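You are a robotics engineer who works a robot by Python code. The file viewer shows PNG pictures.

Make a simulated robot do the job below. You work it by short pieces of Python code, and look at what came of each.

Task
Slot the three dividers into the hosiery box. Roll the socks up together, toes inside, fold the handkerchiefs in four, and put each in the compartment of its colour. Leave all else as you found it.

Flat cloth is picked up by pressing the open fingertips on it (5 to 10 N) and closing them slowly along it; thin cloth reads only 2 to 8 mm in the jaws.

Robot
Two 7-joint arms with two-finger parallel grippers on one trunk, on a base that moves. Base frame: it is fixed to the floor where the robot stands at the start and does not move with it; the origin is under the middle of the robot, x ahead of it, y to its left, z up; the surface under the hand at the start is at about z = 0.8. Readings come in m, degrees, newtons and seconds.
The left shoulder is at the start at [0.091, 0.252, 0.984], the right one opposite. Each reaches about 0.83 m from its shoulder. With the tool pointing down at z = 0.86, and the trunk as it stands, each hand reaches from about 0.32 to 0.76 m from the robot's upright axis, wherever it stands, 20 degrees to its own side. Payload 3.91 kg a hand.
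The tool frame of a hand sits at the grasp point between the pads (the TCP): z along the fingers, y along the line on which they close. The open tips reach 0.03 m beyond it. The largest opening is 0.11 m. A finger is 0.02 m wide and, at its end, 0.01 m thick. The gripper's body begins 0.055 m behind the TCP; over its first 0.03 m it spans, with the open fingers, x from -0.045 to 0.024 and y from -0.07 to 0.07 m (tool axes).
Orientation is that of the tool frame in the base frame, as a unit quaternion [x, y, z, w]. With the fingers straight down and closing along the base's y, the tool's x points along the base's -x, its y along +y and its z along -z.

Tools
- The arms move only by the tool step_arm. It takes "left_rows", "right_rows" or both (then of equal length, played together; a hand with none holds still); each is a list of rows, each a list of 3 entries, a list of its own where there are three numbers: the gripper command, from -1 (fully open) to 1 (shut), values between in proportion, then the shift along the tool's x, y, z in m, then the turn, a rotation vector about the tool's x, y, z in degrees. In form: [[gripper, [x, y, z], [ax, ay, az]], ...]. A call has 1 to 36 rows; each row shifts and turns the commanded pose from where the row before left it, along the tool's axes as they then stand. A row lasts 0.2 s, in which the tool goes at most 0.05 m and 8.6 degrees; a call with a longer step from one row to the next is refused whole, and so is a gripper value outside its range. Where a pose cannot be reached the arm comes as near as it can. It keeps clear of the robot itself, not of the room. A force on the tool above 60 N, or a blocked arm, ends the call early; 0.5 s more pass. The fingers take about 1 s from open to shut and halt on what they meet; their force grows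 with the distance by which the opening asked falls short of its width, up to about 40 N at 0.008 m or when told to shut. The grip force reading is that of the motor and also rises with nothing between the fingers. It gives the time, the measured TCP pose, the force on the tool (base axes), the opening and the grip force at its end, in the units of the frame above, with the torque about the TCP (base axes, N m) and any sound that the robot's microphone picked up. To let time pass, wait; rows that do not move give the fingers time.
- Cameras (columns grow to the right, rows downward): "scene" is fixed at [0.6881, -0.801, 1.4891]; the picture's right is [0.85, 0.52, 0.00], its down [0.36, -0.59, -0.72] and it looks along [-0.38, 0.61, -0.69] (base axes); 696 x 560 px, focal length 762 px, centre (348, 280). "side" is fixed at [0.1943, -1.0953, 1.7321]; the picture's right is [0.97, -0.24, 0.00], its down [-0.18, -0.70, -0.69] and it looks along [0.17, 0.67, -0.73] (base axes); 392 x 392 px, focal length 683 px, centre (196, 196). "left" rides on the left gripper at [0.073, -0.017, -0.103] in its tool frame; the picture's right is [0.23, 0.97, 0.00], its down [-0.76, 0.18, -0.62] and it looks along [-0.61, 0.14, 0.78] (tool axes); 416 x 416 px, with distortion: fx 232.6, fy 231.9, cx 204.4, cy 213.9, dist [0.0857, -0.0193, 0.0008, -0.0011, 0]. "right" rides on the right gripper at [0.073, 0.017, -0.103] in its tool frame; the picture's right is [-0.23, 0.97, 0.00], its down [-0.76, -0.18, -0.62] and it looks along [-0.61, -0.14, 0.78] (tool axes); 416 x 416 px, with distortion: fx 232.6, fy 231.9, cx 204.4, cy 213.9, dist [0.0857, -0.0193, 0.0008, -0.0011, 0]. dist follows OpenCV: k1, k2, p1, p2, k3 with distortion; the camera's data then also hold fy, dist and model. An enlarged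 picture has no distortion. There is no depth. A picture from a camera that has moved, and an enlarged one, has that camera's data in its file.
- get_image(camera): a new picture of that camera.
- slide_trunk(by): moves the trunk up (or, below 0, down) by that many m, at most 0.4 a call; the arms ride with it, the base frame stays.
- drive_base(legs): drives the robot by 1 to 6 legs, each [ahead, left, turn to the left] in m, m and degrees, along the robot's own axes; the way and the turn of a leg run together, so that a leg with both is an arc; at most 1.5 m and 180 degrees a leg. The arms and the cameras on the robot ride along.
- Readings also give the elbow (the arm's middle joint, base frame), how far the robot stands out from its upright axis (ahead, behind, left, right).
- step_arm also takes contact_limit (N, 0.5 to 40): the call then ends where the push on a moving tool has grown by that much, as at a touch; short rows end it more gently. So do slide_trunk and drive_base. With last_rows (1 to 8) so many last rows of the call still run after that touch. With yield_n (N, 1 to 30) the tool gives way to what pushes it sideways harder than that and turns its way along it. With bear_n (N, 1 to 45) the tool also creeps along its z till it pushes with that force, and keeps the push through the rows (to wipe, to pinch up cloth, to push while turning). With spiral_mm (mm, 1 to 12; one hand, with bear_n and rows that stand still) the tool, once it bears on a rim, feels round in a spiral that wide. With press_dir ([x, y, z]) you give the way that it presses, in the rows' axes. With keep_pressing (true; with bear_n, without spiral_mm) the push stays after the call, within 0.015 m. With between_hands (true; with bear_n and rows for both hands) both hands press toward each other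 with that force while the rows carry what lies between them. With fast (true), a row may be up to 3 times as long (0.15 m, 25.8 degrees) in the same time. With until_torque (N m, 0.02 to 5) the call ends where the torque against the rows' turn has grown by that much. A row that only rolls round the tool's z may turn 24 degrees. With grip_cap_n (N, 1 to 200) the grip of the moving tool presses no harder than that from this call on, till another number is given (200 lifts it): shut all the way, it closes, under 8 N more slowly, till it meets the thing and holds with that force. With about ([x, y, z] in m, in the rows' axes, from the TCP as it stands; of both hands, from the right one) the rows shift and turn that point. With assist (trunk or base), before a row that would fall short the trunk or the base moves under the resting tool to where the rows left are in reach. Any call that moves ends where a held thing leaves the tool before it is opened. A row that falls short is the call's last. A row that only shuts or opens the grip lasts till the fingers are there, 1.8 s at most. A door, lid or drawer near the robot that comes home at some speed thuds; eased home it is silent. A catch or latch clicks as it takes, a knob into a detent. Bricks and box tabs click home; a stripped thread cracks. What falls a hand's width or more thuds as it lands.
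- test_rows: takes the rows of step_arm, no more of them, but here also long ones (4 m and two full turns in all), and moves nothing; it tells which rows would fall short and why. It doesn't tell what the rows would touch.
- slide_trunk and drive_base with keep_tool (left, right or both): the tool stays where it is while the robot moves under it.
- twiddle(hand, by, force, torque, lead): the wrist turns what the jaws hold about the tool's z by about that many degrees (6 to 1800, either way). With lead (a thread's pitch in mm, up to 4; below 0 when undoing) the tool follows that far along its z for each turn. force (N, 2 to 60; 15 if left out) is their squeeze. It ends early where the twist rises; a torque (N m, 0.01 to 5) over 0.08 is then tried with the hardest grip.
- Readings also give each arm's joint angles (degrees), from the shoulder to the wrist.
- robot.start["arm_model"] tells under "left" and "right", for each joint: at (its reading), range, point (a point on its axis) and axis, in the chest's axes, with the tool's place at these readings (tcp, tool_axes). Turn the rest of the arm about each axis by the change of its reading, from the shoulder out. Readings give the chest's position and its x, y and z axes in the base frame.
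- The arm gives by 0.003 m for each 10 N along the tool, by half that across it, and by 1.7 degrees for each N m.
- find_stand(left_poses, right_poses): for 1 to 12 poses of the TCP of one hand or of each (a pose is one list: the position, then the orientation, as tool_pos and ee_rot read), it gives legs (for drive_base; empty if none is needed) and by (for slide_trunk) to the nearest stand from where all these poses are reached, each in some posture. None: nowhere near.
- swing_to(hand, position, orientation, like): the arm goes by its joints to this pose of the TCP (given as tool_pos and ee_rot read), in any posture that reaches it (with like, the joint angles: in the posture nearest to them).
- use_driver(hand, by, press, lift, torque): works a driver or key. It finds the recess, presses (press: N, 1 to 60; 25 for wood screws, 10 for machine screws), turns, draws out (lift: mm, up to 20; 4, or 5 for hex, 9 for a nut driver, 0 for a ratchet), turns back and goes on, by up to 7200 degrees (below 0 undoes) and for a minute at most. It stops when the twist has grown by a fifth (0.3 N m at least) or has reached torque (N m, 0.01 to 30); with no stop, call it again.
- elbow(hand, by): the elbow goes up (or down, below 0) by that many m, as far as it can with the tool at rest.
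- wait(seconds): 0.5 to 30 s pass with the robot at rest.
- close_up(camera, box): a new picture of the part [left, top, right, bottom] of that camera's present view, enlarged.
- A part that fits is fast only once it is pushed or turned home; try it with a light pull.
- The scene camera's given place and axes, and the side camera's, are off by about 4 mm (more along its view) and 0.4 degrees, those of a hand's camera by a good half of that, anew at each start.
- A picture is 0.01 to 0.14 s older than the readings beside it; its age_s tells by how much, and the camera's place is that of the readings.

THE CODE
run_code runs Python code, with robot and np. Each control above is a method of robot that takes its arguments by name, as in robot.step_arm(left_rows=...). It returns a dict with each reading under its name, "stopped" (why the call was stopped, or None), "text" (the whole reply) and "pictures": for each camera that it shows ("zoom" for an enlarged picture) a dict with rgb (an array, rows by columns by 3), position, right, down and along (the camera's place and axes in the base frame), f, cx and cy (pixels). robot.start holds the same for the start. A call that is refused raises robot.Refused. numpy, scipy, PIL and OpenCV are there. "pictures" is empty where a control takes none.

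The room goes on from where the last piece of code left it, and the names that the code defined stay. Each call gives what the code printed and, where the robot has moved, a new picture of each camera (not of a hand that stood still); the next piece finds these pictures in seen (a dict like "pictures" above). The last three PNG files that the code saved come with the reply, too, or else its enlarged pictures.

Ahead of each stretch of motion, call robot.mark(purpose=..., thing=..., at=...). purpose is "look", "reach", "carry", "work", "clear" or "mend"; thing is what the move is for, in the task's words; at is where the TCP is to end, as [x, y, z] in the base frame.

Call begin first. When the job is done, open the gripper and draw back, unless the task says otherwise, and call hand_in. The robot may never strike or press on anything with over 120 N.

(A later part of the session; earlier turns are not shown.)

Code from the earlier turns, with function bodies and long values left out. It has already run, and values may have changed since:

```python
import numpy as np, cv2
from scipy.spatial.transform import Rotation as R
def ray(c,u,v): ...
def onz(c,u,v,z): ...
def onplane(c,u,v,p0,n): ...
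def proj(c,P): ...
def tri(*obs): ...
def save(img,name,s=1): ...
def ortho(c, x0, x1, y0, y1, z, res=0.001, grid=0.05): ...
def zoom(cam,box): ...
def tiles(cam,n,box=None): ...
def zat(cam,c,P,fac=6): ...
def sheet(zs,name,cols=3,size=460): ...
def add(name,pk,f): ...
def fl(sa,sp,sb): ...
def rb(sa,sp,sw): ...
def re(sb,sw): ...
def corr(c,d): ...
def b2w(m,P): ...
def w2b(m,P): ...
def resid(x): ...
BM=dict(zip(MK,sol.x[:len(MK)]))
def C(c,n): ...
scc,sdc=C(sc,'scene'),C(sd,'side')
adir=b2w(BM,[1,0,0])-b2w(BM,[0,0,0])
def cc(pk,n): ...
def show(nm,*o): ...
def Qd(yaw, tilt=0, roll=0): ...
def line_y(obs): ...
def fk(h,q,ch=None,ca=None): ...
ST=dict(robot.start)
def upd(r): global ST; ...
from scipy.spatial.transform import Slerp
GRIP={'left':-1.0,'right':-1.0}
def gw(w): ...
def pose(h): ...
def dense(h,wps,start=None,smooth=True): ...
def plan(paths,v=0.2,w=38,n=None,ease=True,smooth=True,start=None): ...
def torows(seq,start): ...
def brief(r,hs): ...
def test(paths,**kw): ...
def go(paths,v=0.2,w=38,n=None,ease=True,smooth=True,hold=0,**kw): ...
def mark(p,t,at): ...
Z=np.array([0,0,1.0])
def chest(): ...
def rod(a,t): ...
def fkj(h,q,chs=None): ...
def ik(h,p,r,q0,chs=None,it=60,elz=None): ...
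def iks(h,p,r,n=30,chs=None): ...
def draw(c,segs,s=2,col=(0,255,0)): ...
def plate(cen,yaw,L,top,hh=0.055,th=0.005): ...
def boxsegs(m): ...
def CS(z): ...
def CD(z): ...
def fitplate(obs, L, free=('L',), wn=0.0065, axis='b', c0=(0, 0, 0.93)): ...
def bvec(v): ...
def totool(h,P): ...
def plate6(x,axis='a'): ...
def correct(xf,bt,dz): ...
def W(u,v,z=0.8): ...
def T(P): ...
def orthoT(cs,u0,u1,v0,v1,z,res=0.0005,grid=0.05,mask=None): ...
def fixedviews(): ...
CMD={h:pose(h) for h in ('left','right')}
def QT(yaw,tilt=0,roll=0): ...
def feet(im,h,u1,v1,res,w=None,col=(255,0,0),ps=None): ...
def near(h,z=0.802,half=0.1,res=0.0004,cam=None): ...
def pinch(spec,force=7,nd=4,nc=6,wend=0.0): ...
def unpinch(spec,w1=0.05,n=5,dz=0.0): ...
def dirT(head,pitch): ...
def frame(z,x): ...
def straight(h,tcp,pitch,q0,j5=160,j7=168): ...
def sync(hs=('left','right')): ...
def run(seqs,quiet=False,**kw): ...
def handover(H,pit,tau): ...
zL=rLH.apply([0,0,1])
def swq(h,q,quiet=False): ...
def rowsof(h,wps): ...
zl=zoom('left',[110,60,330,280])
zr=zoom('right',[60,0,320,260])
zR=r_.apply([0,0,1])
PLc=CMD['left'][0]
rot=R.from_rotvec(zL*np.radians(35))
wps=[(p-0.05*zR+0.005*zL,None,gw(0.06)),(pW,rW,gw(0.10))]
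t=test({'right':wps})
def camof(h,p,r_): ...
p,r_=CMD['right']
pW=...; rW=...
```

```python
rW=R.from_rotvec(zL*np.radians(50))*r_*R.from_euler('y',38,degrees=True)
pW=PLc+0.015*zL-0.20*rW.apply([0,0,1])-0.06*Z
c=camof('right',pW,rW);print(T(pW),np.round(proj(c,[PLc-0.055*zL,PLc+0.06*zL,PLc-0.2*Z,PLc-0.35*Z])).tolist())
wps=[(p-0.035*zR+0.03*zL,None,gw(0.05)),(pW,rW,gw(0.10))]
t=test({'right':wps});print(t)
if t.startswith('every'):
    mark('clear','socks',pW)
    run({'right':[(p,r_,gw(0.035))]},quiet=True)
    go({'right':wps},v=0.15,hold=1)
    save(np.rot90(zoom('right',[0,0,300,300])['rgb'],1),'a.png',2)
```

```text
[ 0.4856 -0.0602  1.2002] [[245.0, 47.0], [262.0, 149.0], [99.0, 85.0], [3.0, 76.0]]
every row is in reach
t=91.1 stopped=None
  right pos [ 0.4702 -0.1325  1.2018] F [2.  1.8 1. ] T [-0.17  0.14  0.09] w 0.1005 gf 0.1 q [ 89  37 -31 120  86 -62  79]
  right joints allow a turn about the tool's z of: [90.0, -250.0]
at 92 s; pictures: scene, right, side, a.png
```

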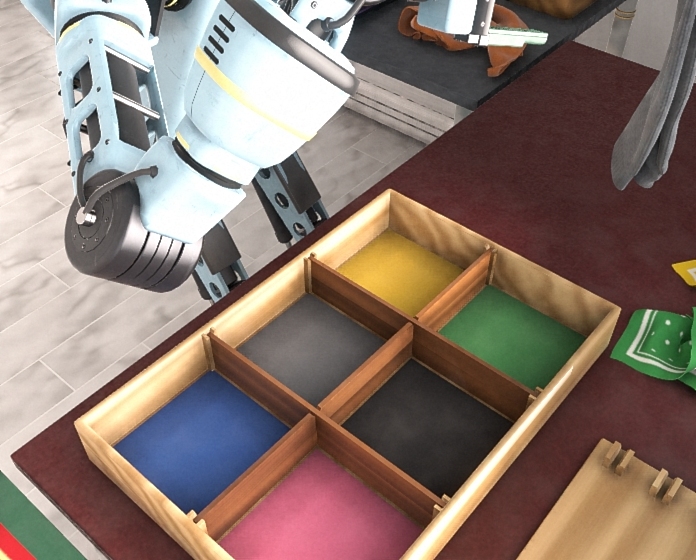

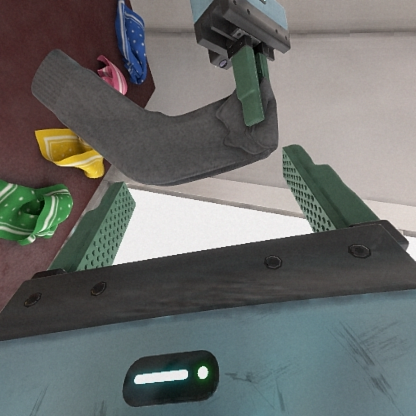

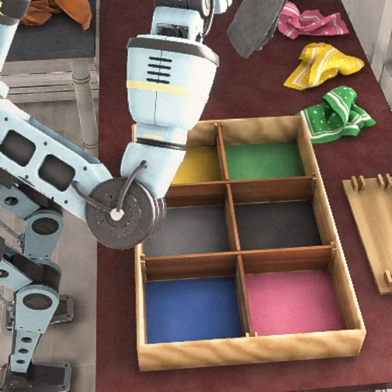

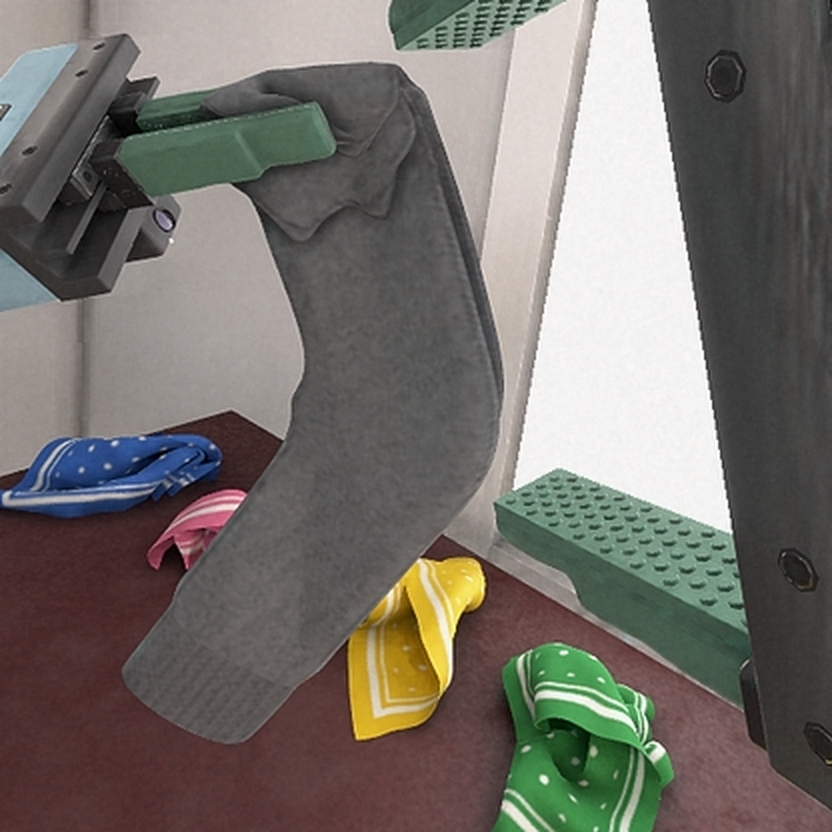

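```python
def planeview(c,o,ex,ey,x0,x1,y0,y1,res=0.0004):
    xs=np.arange(x0,x1,res);ys=np.arange(y1,y0,-res);Y,X=np.meshgrid(ys,xs,indexing='ij')
    P=o+X.ravel()[:,None]*ex+Y.ravel()[:,None]*ey;uv=proj(c,P).astype(np.float32)
    im=cv2.remap(np.ascontiguousarray(c['rgb']),uv[:,0].reshape(X.shape),uv[:,1].reshape(X.shape),cv2.INTER_CUBIC)
    ov=im.copy()
    for g in np.arange(np.ceil(x0/0.05)*0.05,x1,0.05): r=int((g-x0)/res);cv2.line(ov,(r,0),(r,im.shape[0]),(0,255,255),1);cv2.putText(im,'%.2f'%g,(r+2,12),0,0.42,(255,0,0),1);cv2.putText(ov,'%.2f'%g,(r+2,12),0,0.42,(255,0,0),1)
    for g in np.arange(np.ceil(y0/0.05)*0.05,y1,0.05): r=int((y1-g)/res);cv2.line(ov,(0,r),(im.shape[1],r),(0,255,255),1)
    return cv2.addWeighted(im,0.75,ov,0.25,0)
def gam(im,g=0.65): return (255*(im/255.0)**g).astype(np.uint8)
def windview():
    p,r_=pose('left');z=r_.apply([0,0,1]);up=Z-(Z@z)*z;up/=np.linalg.norm(up)
    c=robot.get_image(camera='right')['pictures']['right']
    a=planeview(zoom('right',[0,0,320,320]),p,z,up,-0.2,0.15,-0.3,0.08,0.00046)
    zz=zat('right',c,p+0.0*z-0.02*Z,3.2)
    b=cv2.resize(np.rot90(zz['rgb'],1),(a.shape[0],a.shape[0]),interpolation=cv2.INTER_CUBIC)
    save(gam(np.hstack([a,b])),'a.png')
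def wind(deg,dpitch=0,newp=None,rate=14,test_only=False):
    # roll about the tool's z while the straight forearm pitches
    p,r_=CMD['left'];z0=r_.apply([0,0,1]);pit0=np.degrees(np.arcsin(z0[2]));q=np.array(ST['left_joint angles'])
    p1=p if newp is None else np.array(newp)
    n=int(max(np.ceil(deg/(rate if dpitch==0 and newp is None else 7.5)),2));seq=[]
    for i in range(1,n+1):
        s=i/n;pp=p+s*(p1-p)
        if dpitch or newp is not None:
            q,e,P,Ro,pt=straight('left',pp,pit0+s*dpitch,q);z1=Ro[:,2];z_=r_.apply([0,0,1]);ax=np.cross(z_,z1)
            r_=R.from_rotvec(ax)*r_
        r_=r_*R.from_euler('z',deg/n,degrees=True);seq.append((pp,r_,GRIP['left']))
    if test_only: return robot.test_rows(left_rows=torows(seq[:36],CMD['left']))['text']
    return run({'left':seq+[seq[-1]]})
mark('work','socks',CMD['left'][0])
wind(150);windview()
```

```text
t=94.2 stopped=None
  left pos [0.5633 0.0456 1.2015] F [ 0.4 -0.8  1.1] T [ 0.05  0.11 -0.01] w 0.0083 gf 21.7 q [ 77  42 -38 115  85 -11 -18]
  left joints allow a turn about the tool's z of: [360.0, -200.0]
at 95 s; pictures: scene, left, side, a.png
```

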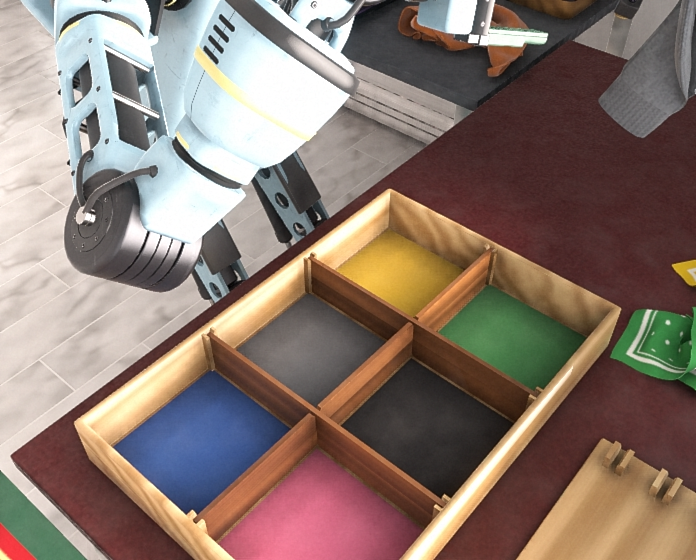

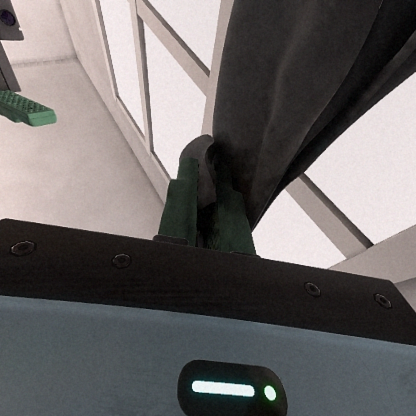

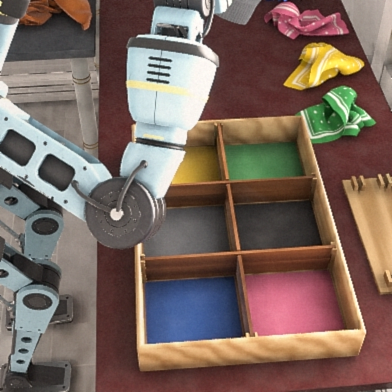

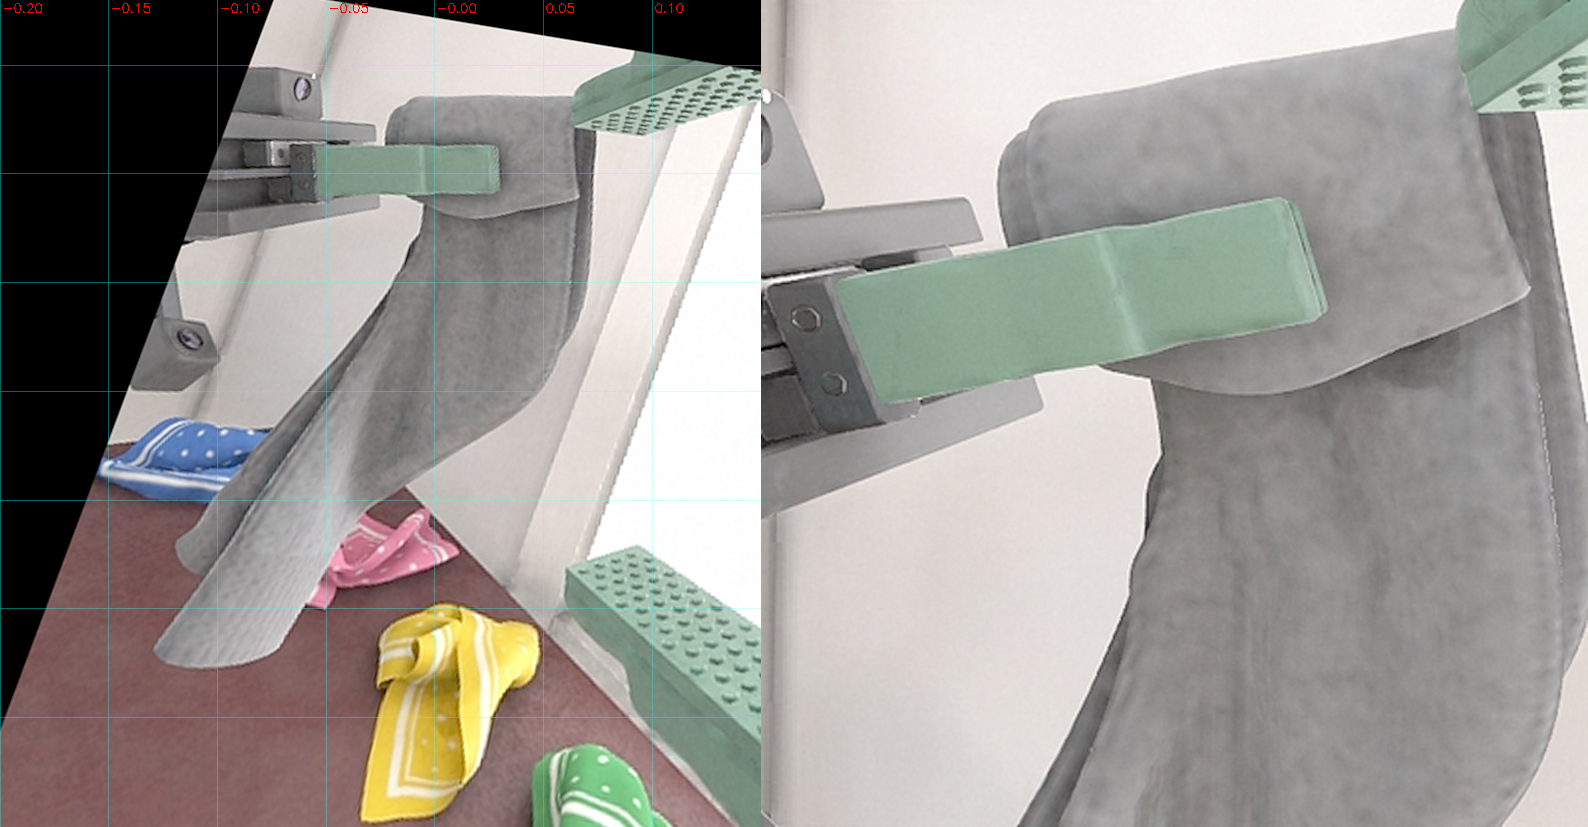

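```python
print(T(np.array(ST['left_elbow'])))
newp=W(0.54,0.125,1.11)
t=wind(100,-28,newp,test_only=True);print(t)
if t.startswith('every'):
    wind(100,-28,newp);windview();print(T(np.array(ST['left_elbow'])))
```

```text
[0.2723 0.4801 0.9868]
every row is in reach
t=98.2 stopped=None
  left pos [0.5526 0.0433 1.1128] F [ 0.4 -0.5  0.7] T [ 0.04  0.11 -0.01] w 0.0079 gf 22.3 q [  88   52  -54  117   83  -26 -108]
  left joints allow a turn about the tool's z of: [60.0, -290.0]
[0.2634 0.5193 1.0451]
at 99 s; pictures: scene, left, side, a.png
```

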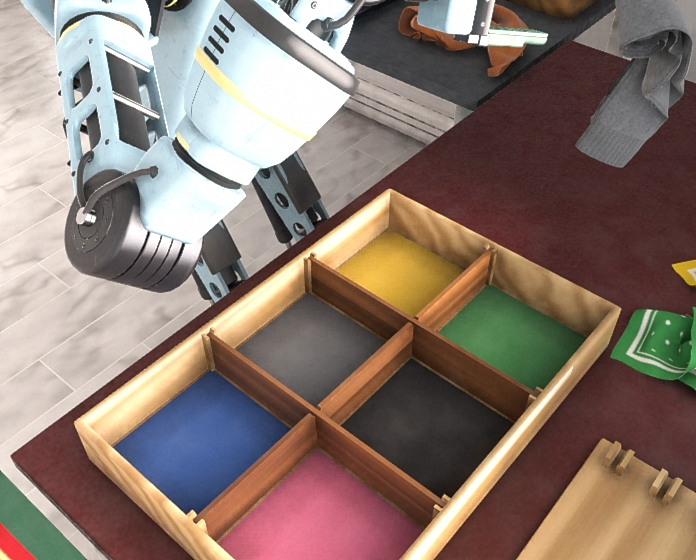

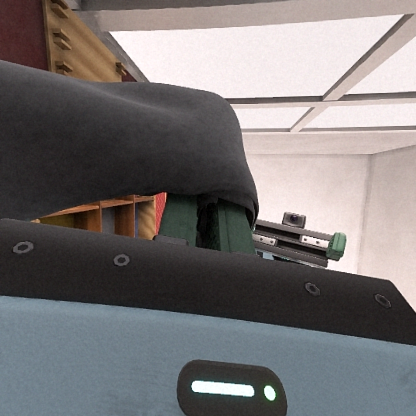

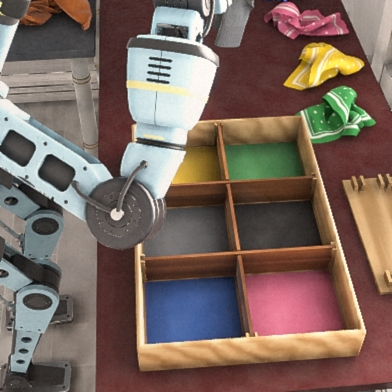

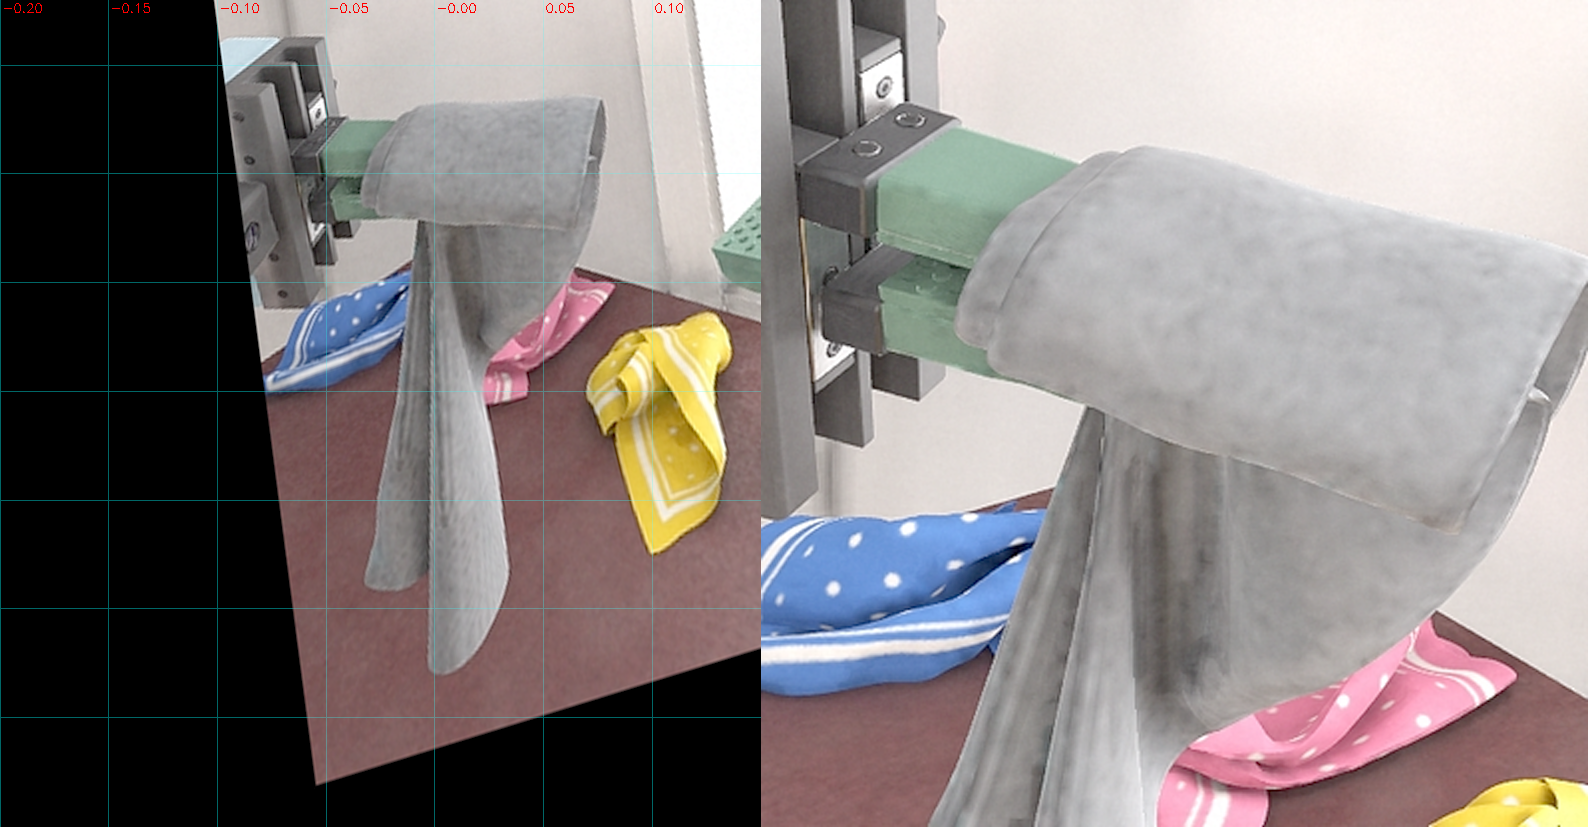

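```python
a=zoom('scene',[540,0,696,180])['rgb'];b=cv2.resize(zoom('side',[180,0,280,100])['rgb'],(560,560))
save(gam(np.hstack([a,b])),'a.png')
c=zoom('right',[20,10,250,240]);save(gam(np.rot90(c['rgb'],1)),'b.png',2)
```

```text
at 104 s; pictures: a.png, b.png
```

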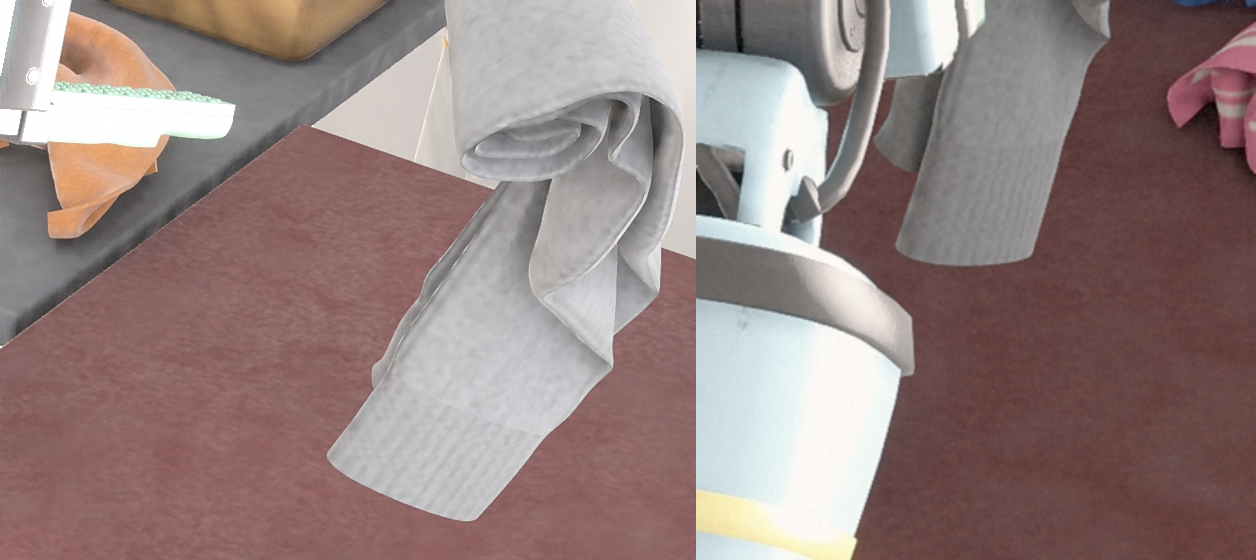

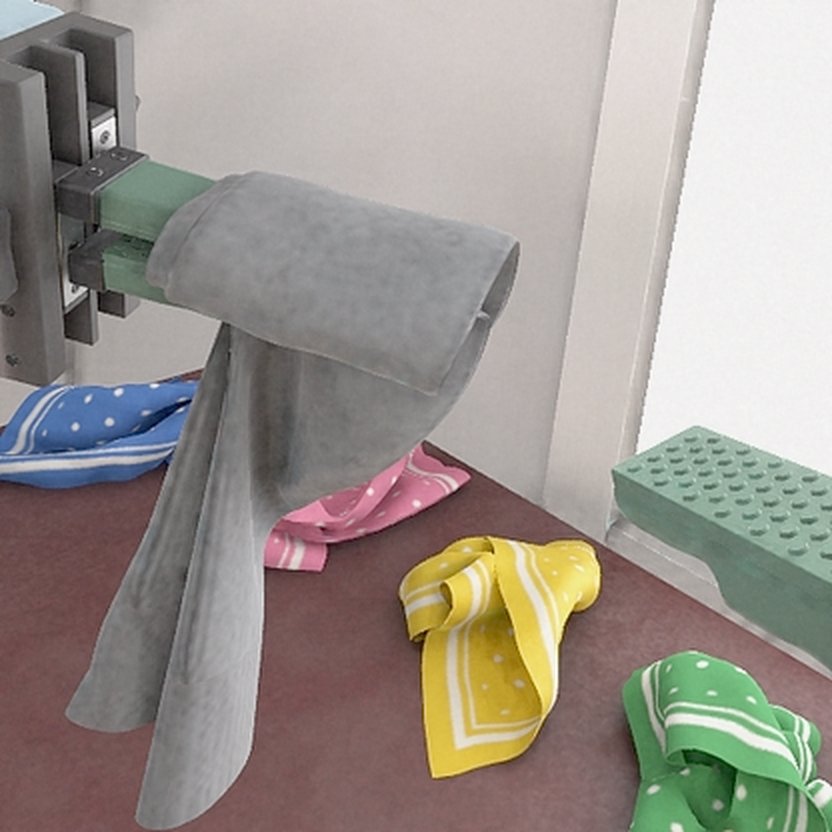

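```python
p,r_=CMD['left']
print(robot.test_rows(left_rows=[[1,[0,0,0],[0,0,15]]]*24)['text'])
newp=W(0.535,0.122,1.08)
t=wind(90,6,newp,test_only=True);print(t)
def windview2():
    p,r_=pose('left');z=r_.apply([0,0,1]);up=Z-(Z@z)*z;up/=np.linalg.norm(up)
    c=robot.get_image(camera='right')['pictures']['right']
    a=planeview(zoom('right',[0,0,320,320]),p,z,up,-0.15,0.13,-0.25,0.08,0.00047)
    zz=zat('scene',scc,p+0.0*z-0.05*Z,3.5)['rgb'];s=a.shape[0]/zz.shape[0]
    b=cv2.resize(zz,(int(zz.shape[1]*s),a.shape[0]),interpolation=cv2.INTER_CUBIC)
    save(gam(np.hstack([a,b]),0.8),'a.png')
if t.startswith('every'):
    wind(90,6,newp);windview2();print(T(np.array(ST['left_elbow'])))
```

```text
left hand would fall short: row 22, 23, 24 (row 22: joint 5, 7 at its end (1 is at the shoulder); short by 0.001 m and 4.0 degrees; another posture of the arm reaches the last pose; with assist the robot looks for a place from which the rows are in reach)
every row is in reach
t=110.2 stopped=None
  left pos [0.5465 0.0396 1.0787] F [ 0.6 -0.7  1. ] T [ 0.11  0.12 -0.04] w 0.0078 gf 20.8 q [ 106   57  -86  117   61    0 -174]
  left joints allow a turn about the tool's z of: [220.0, -360.0]
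[0.2598 0.5359 1.0999]
at 111 s; pictures: scene, left, side, a.png
```

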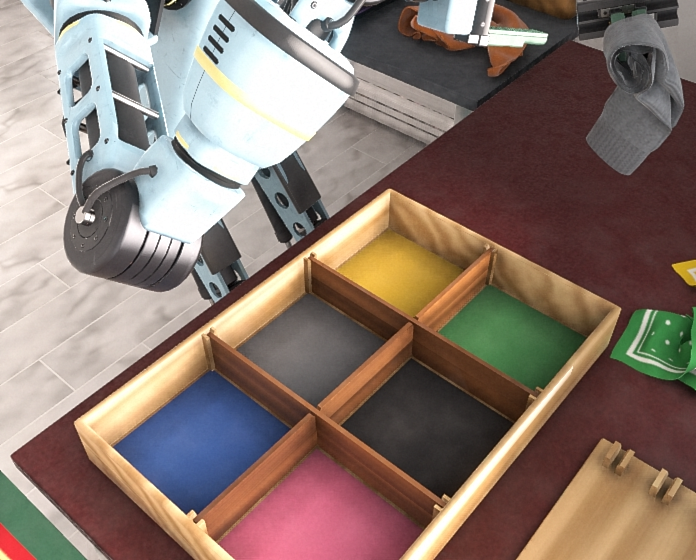

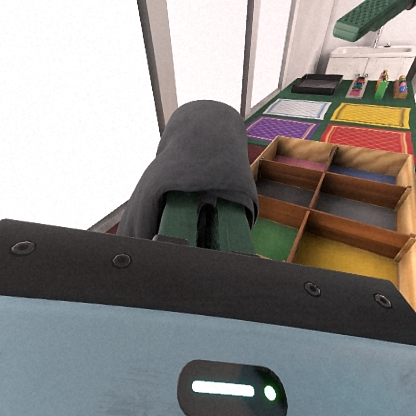

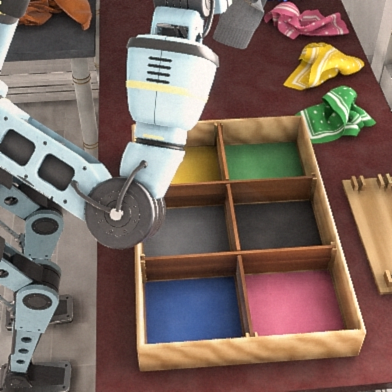

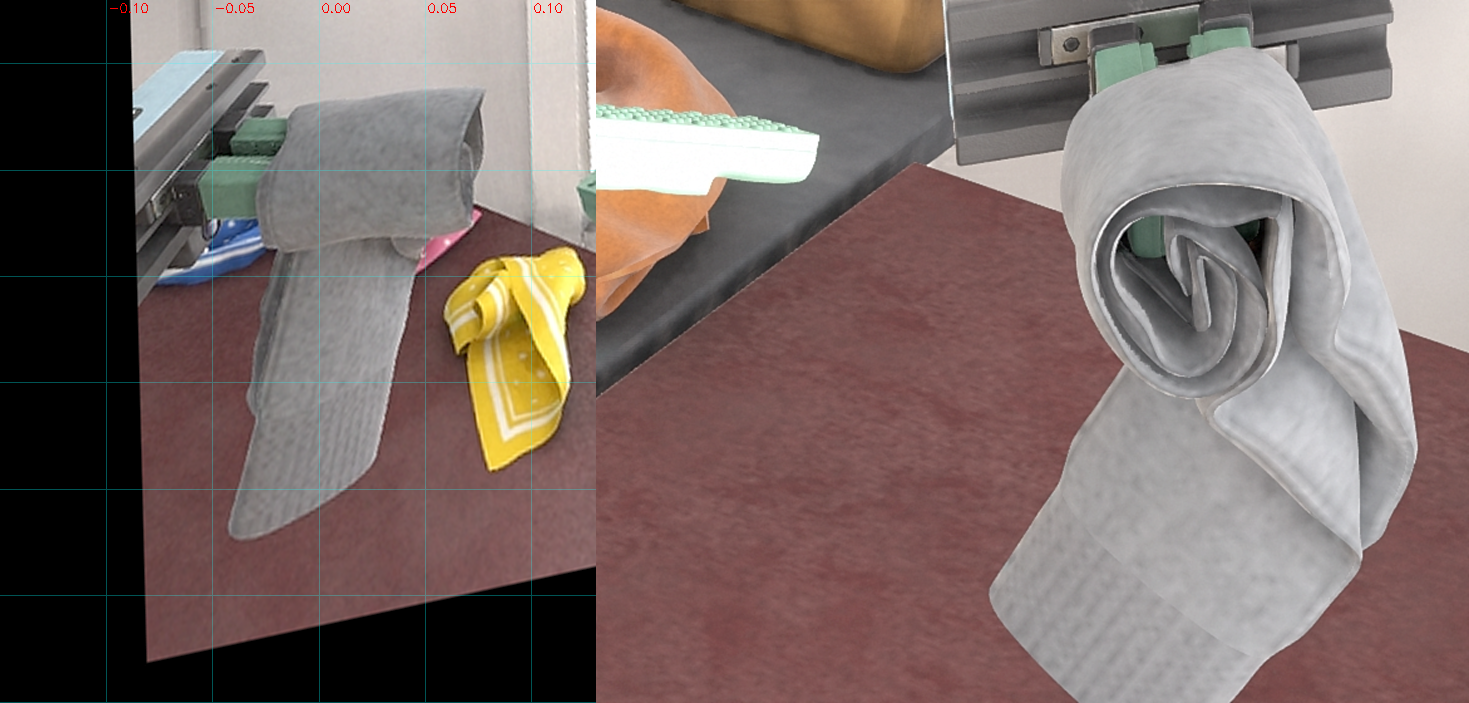

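```python
newp=W(0.53,0.12,1.06)
t=wind(110,0,newp,test_only=True);print(t)
if t.startswith('every'):
    wind(110,0,newp);windview2();print(T(np.array(ST['left_elbow'])))
```

```text
every row is in reach
t=115.0 stopped=None
  left pos [0.5419 0.0381 1.0594] F [ 0.4 -0.9  1.1] T [0.11 0.12 0.  ] w 0.0076 gf 20.1 q [ 100   57  -83  118  -53    0 -174]
  left joints allow a turn about the tool's z of: [110.0, -360.0]
[0.2559 0.5344 1.081 ]
at 116 s; pictures: scene, left, side, a.png
```

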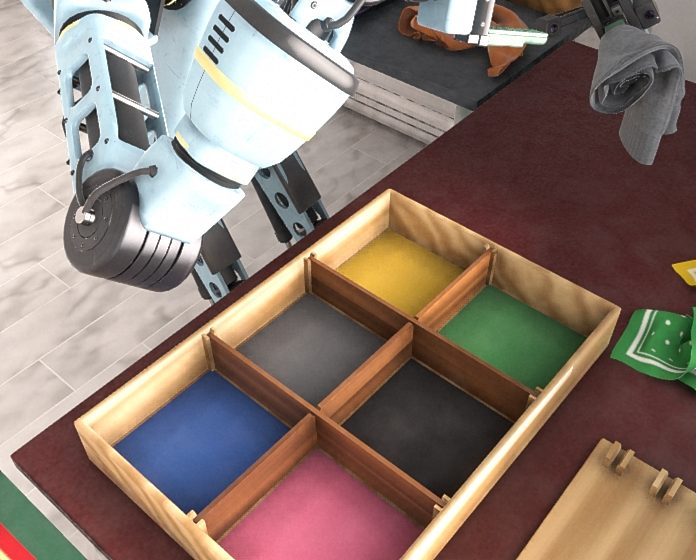

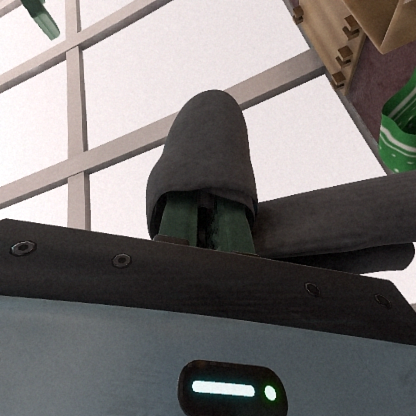

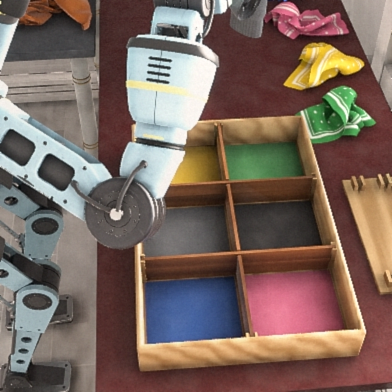

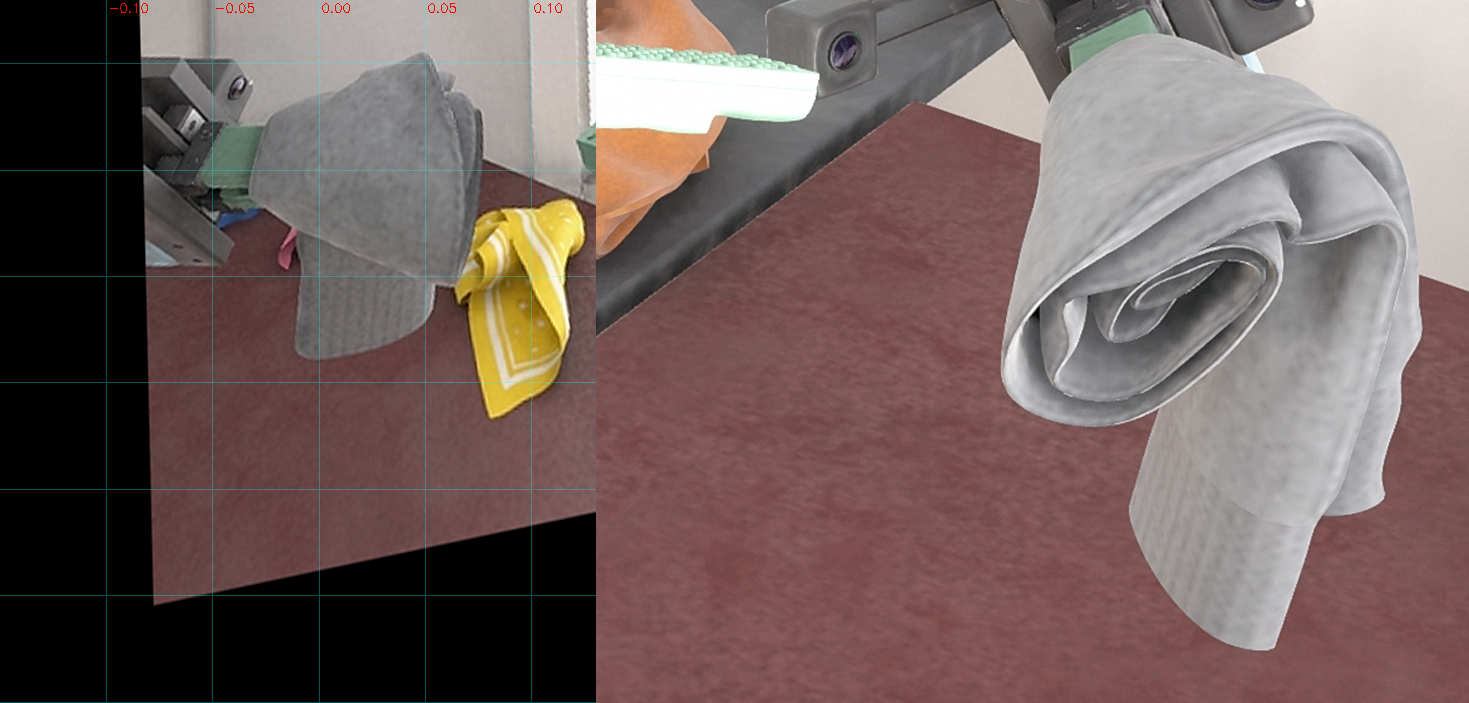

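```python
print(ST['time_s'],ST['left_joint angles'],T(pose('left')[0]),T(pose('right')[0]))
mark('work','socks',W(0.525,0.118,1.03))
newp=W(0.525,0.118,1.03)
t=wind(100,0,newp,test_only=True);print(t)
if t.startswith('every'):
    wind(100,0,newp);windview2();print(T(np.array(ST['left_elbow'])))
```

```text
115.0 [99.8, 57.0, -82.6, 117.5, -52.9, -0.1, -173.5] [0.5301 0.1187 1.0594] [ 0.4849 -0.0608  1.2017]
every row is in reach
t=119.2 stopped=None
  left pos [0.5366 0.0372 1.0294] F [ 0.4 -0.7  1.1] T [ 0.13  0.14 -0.01] w 0.0075 gf 19.6 q [  92   56  -78  118 -158    0 -174]
  left joints allow a turn about the tool's z of: [0.0, -360.0]
[0.2503 0.5323 1.0539]
at 120 s; pictures: scene, left, side, a.png
```

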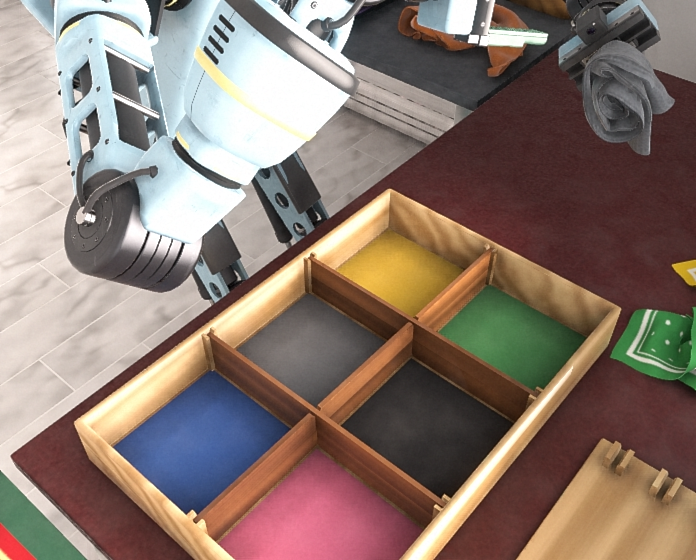

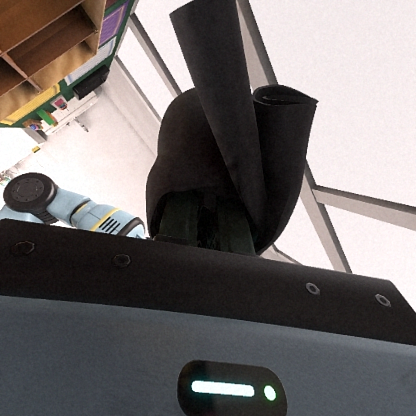

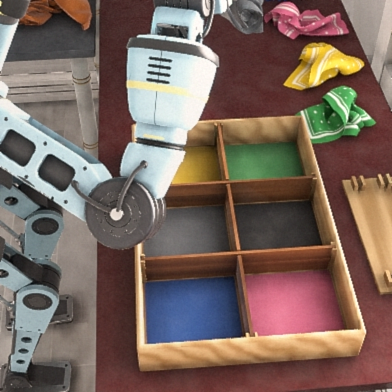

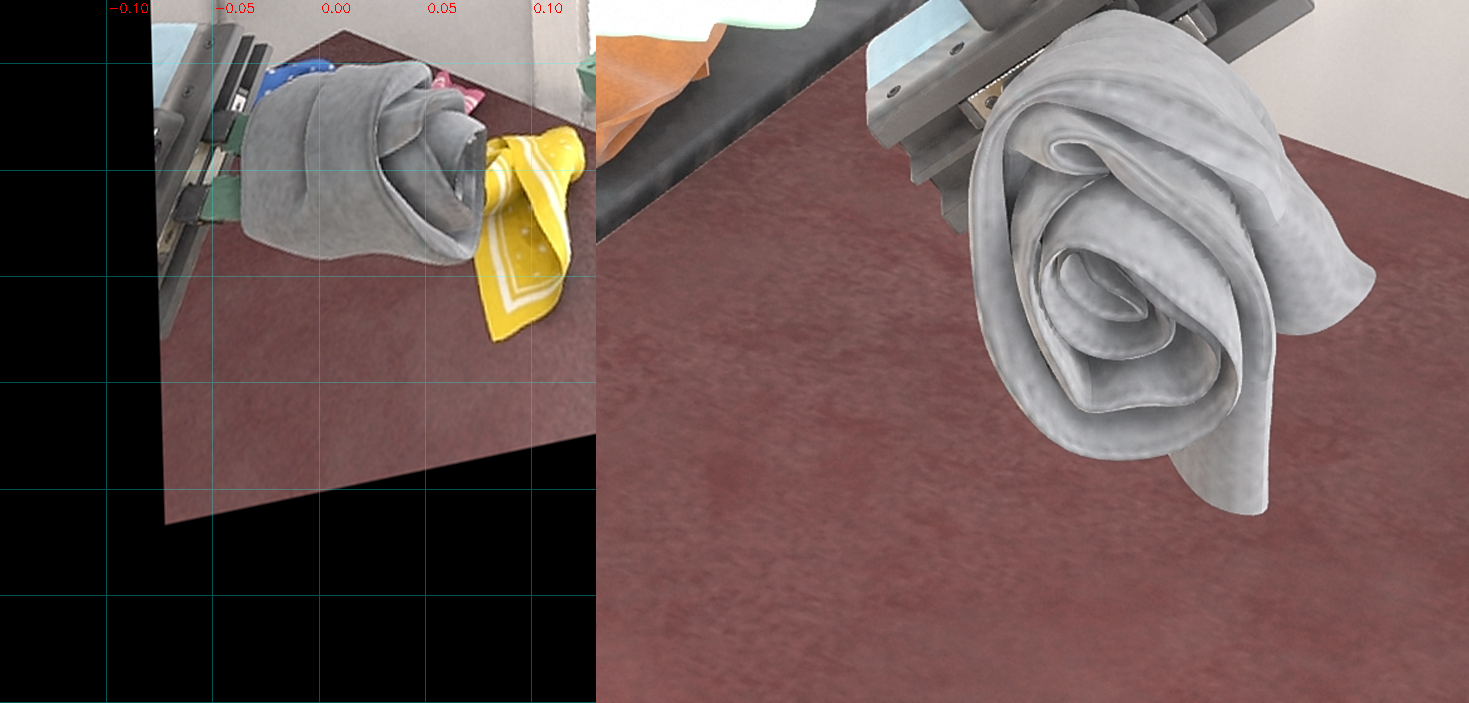

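```python
pL_,rL_=pose('left');zL=rL_.apply([0,0,1]);upL=Z-(Z@zL)*zL;upL/=np.linalg.norm(upL);lf=np.cross(upL,zL)
print(T(zL),T(lf))
zz=CS(zat('scene',scc,pL_+0.02*zL-0.02*Z,4))
zs_=CD(zoom('side',[205,0,295,90]))
cl=zoom('left',[100,0,360,260])
ims=[planeview(zz,pL_+d*zL,lf,upL,-0.08,0.10,-0.11,0.08,0.0003) for d in (0.06,0.03)]
save(gam(np.hstack(ims),0.8),'a.png')
save(gam(np.hstack([cv2.resize(zs_['rgb'],(832,832),interpolation=cv2.INTER_CUBIC),cv2.resize(cl['rgb'],(832,832),interpolation=cv2.INTER_CUBIC)]),0.55),'b.png')
cl0=robot.get_image(camera='left')['pictures']['left']
def rc(P): d=P-pL_;return np.array([d@lf,d@upL,d@zL])
sc1=CS(robot.get_image(camera='scene')['pictures']['scene'])
for nm,a,b in [('outer cuff',(674,102),(317,103)),('inner cuff',(650,154),(232,0))]:
    X,e=tri((sc1,*a),(cl0,*b));print(nm,rc(X),e)
```

```text
[ 0.5039 -0.863  -0.0353] [ 0.8636  0.5042 -0.    ]
outer cuff [ 0.0708 -0.0089  0.0206] [0.0014, 0.0014]
inner cuff [ 0.0559 -0.063   0.0479] [0.0013, 0.0013]
at 120 s; pictures: a.png, b.png
```

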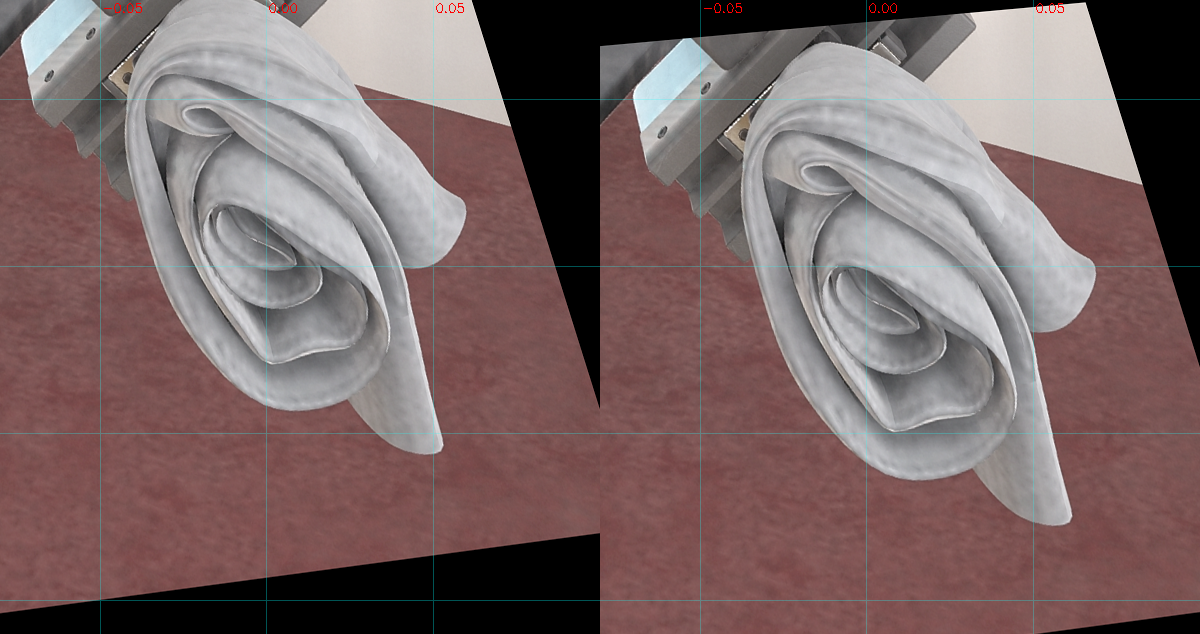

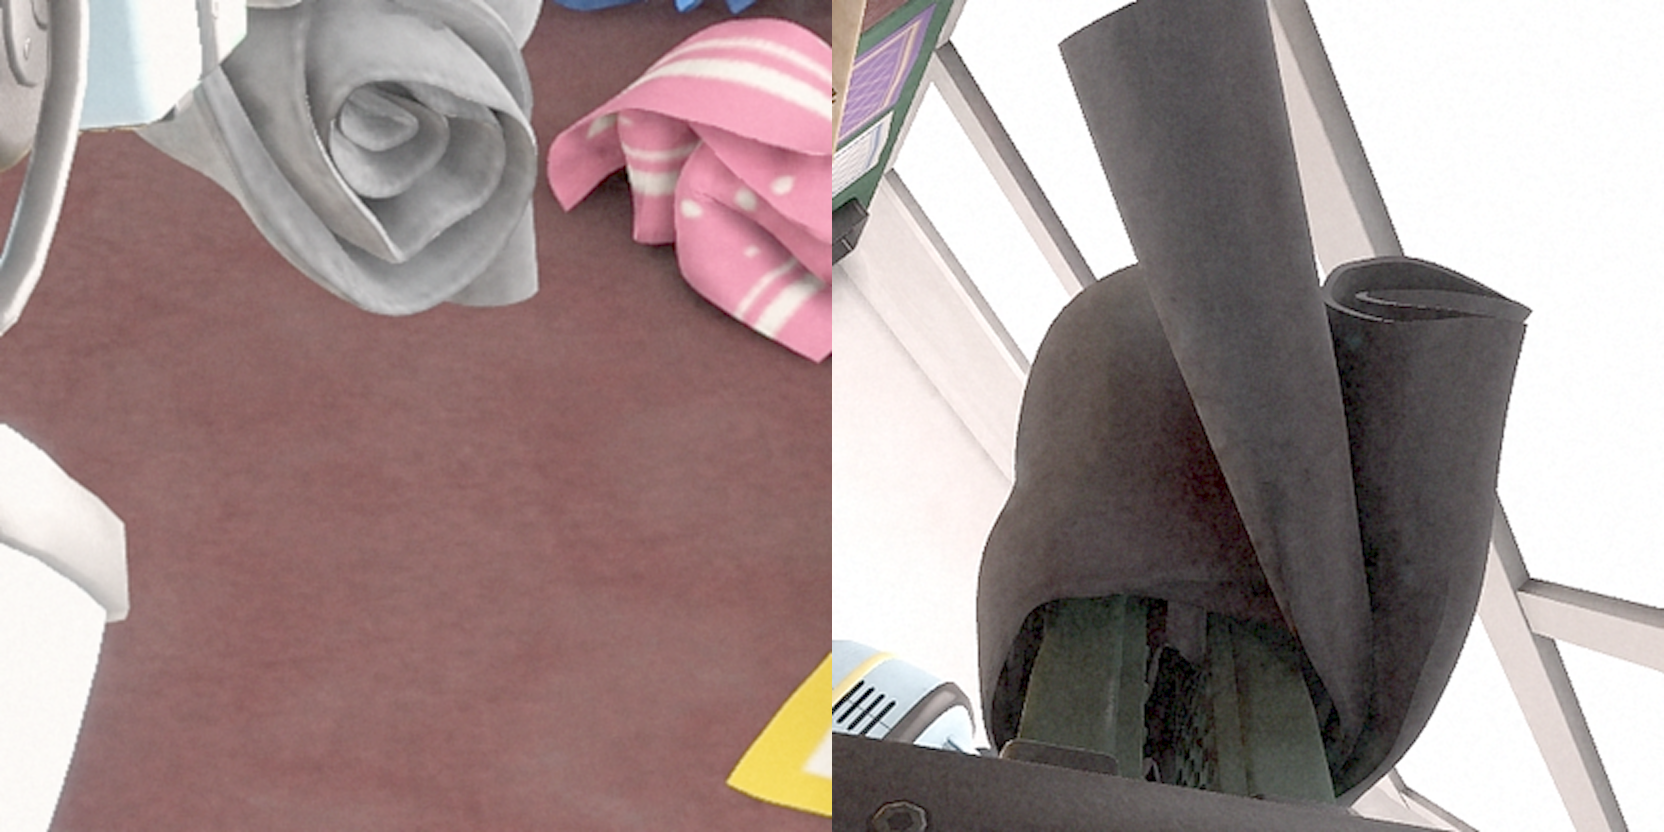

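```python
tau=np.radians(25);zRt=-np.cos(tau)*upL+np.sin(tau)*lf
rTk=frame(zRt,-zL);pTk=pL_+0.0415*zL-0.002*zRt+0.003*lf
pr,rr=CMD['right'];mid=Slerp([0,1],R.concatenate([rr,rTk]))
wps=[(pTk-0.12*zRt+0.01*zL,rTk,-1.0),(pTk-0.07*zRt,),(pTk,)]
GC=b2w(BM,[-0.081,0,0.8046])
t=test({'right':wps});print(t)
print(test({'right':wps+[(pTk+0.05*zL,),(GC+0.022*adir+0.17*Z,Qd(BM['yaw'])),(GC+0.022*adir+0.05*Z,)]}))
if t.startswith('every'):
    mark('reach','socks',pTk)
    go({'right':wps},v=0.16,hold=1)
    save(gam(np.hstack([zat('scene',scc,pL_+0.02*zL-0.01*Z,3.5)['rgb'],cv2.resize(zoom('right',[60,0,340,280])['rgb'],(560,560))]),0.8),'a.png')
```

```text
every row is in reach
every row is in reach
t=123.6 stopped=None
  right pos [ 0.5537 -0.0006  1.0308] F [ 0.7  0.7 -0.2] T [-0.08  0.06 -0.03] w 0.1095 gf 0.0 q [110   7 -70  87  64 -90 136]
  right joints allow a turn about the tool's z of: [60.0, -310.0]
at 124 s; pictures: scene, right, side, a.png
```

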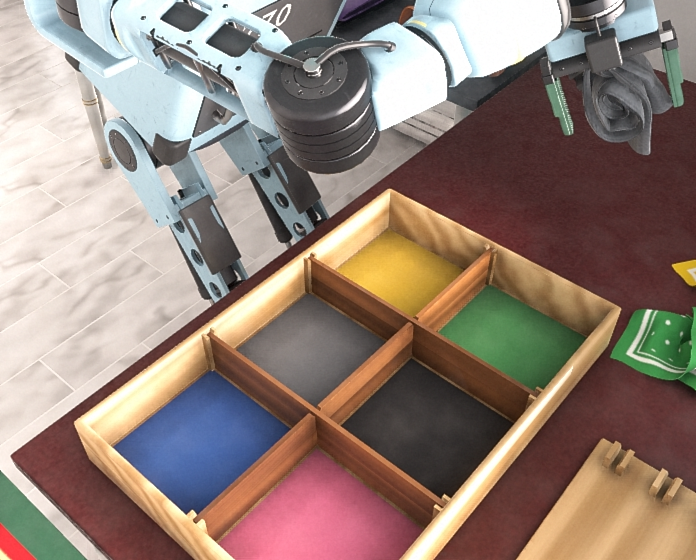

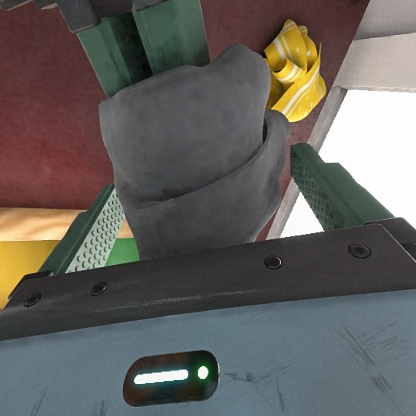

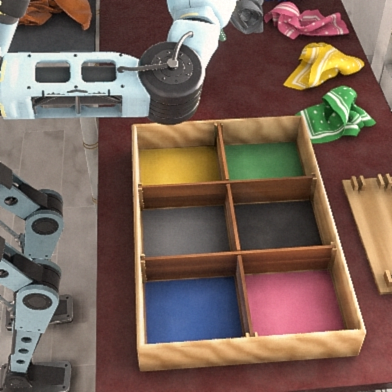

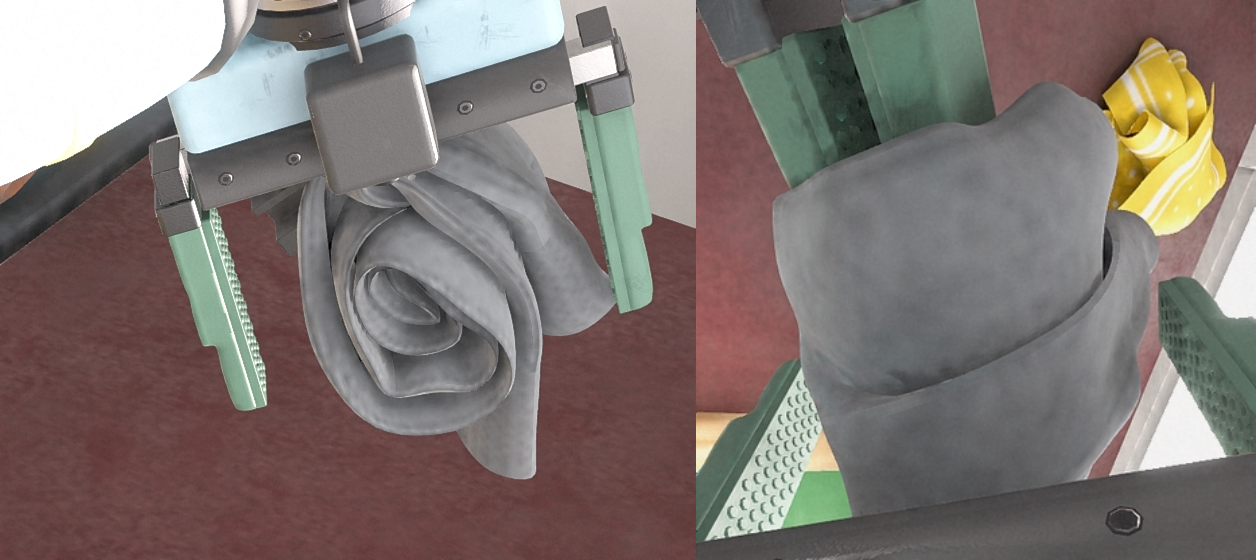

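```python
print(ST['time_s'],ST['right_grip_width'],ST['left_grip_width'])
p,r_=CMD['right']
run({'right':[(p,r_,gw(w)) for w in (0.09,0.07,0.055,0.042,0.032,0.026,0.026)]})
def rollview():
    save(gam(np.hstack([zat('scene',scc,pose('right')[0]-0.02*zL-0.01*Z,3.5)['rgb'],cv2.resize(zoom('right',[60,0,340,280])['rgb'],(560,560))]),0.8),'a.png')
rollview()
```

```text
123.6 0.1095 0.0075
t=126.2 stopped=None
  right pos [ 0.5531 -0.0008  1.0305] F [-1.9  1.5  0. ] T [-0.06 -0.07 -0.04] w 0.0413 gf 39.6 q [110   7 -70  88  64 -90 136]
  right joints allow a turn about the tool's z of: [60.0, -310.0]
at 127 s; pictures: scene, right, side, a.png
```

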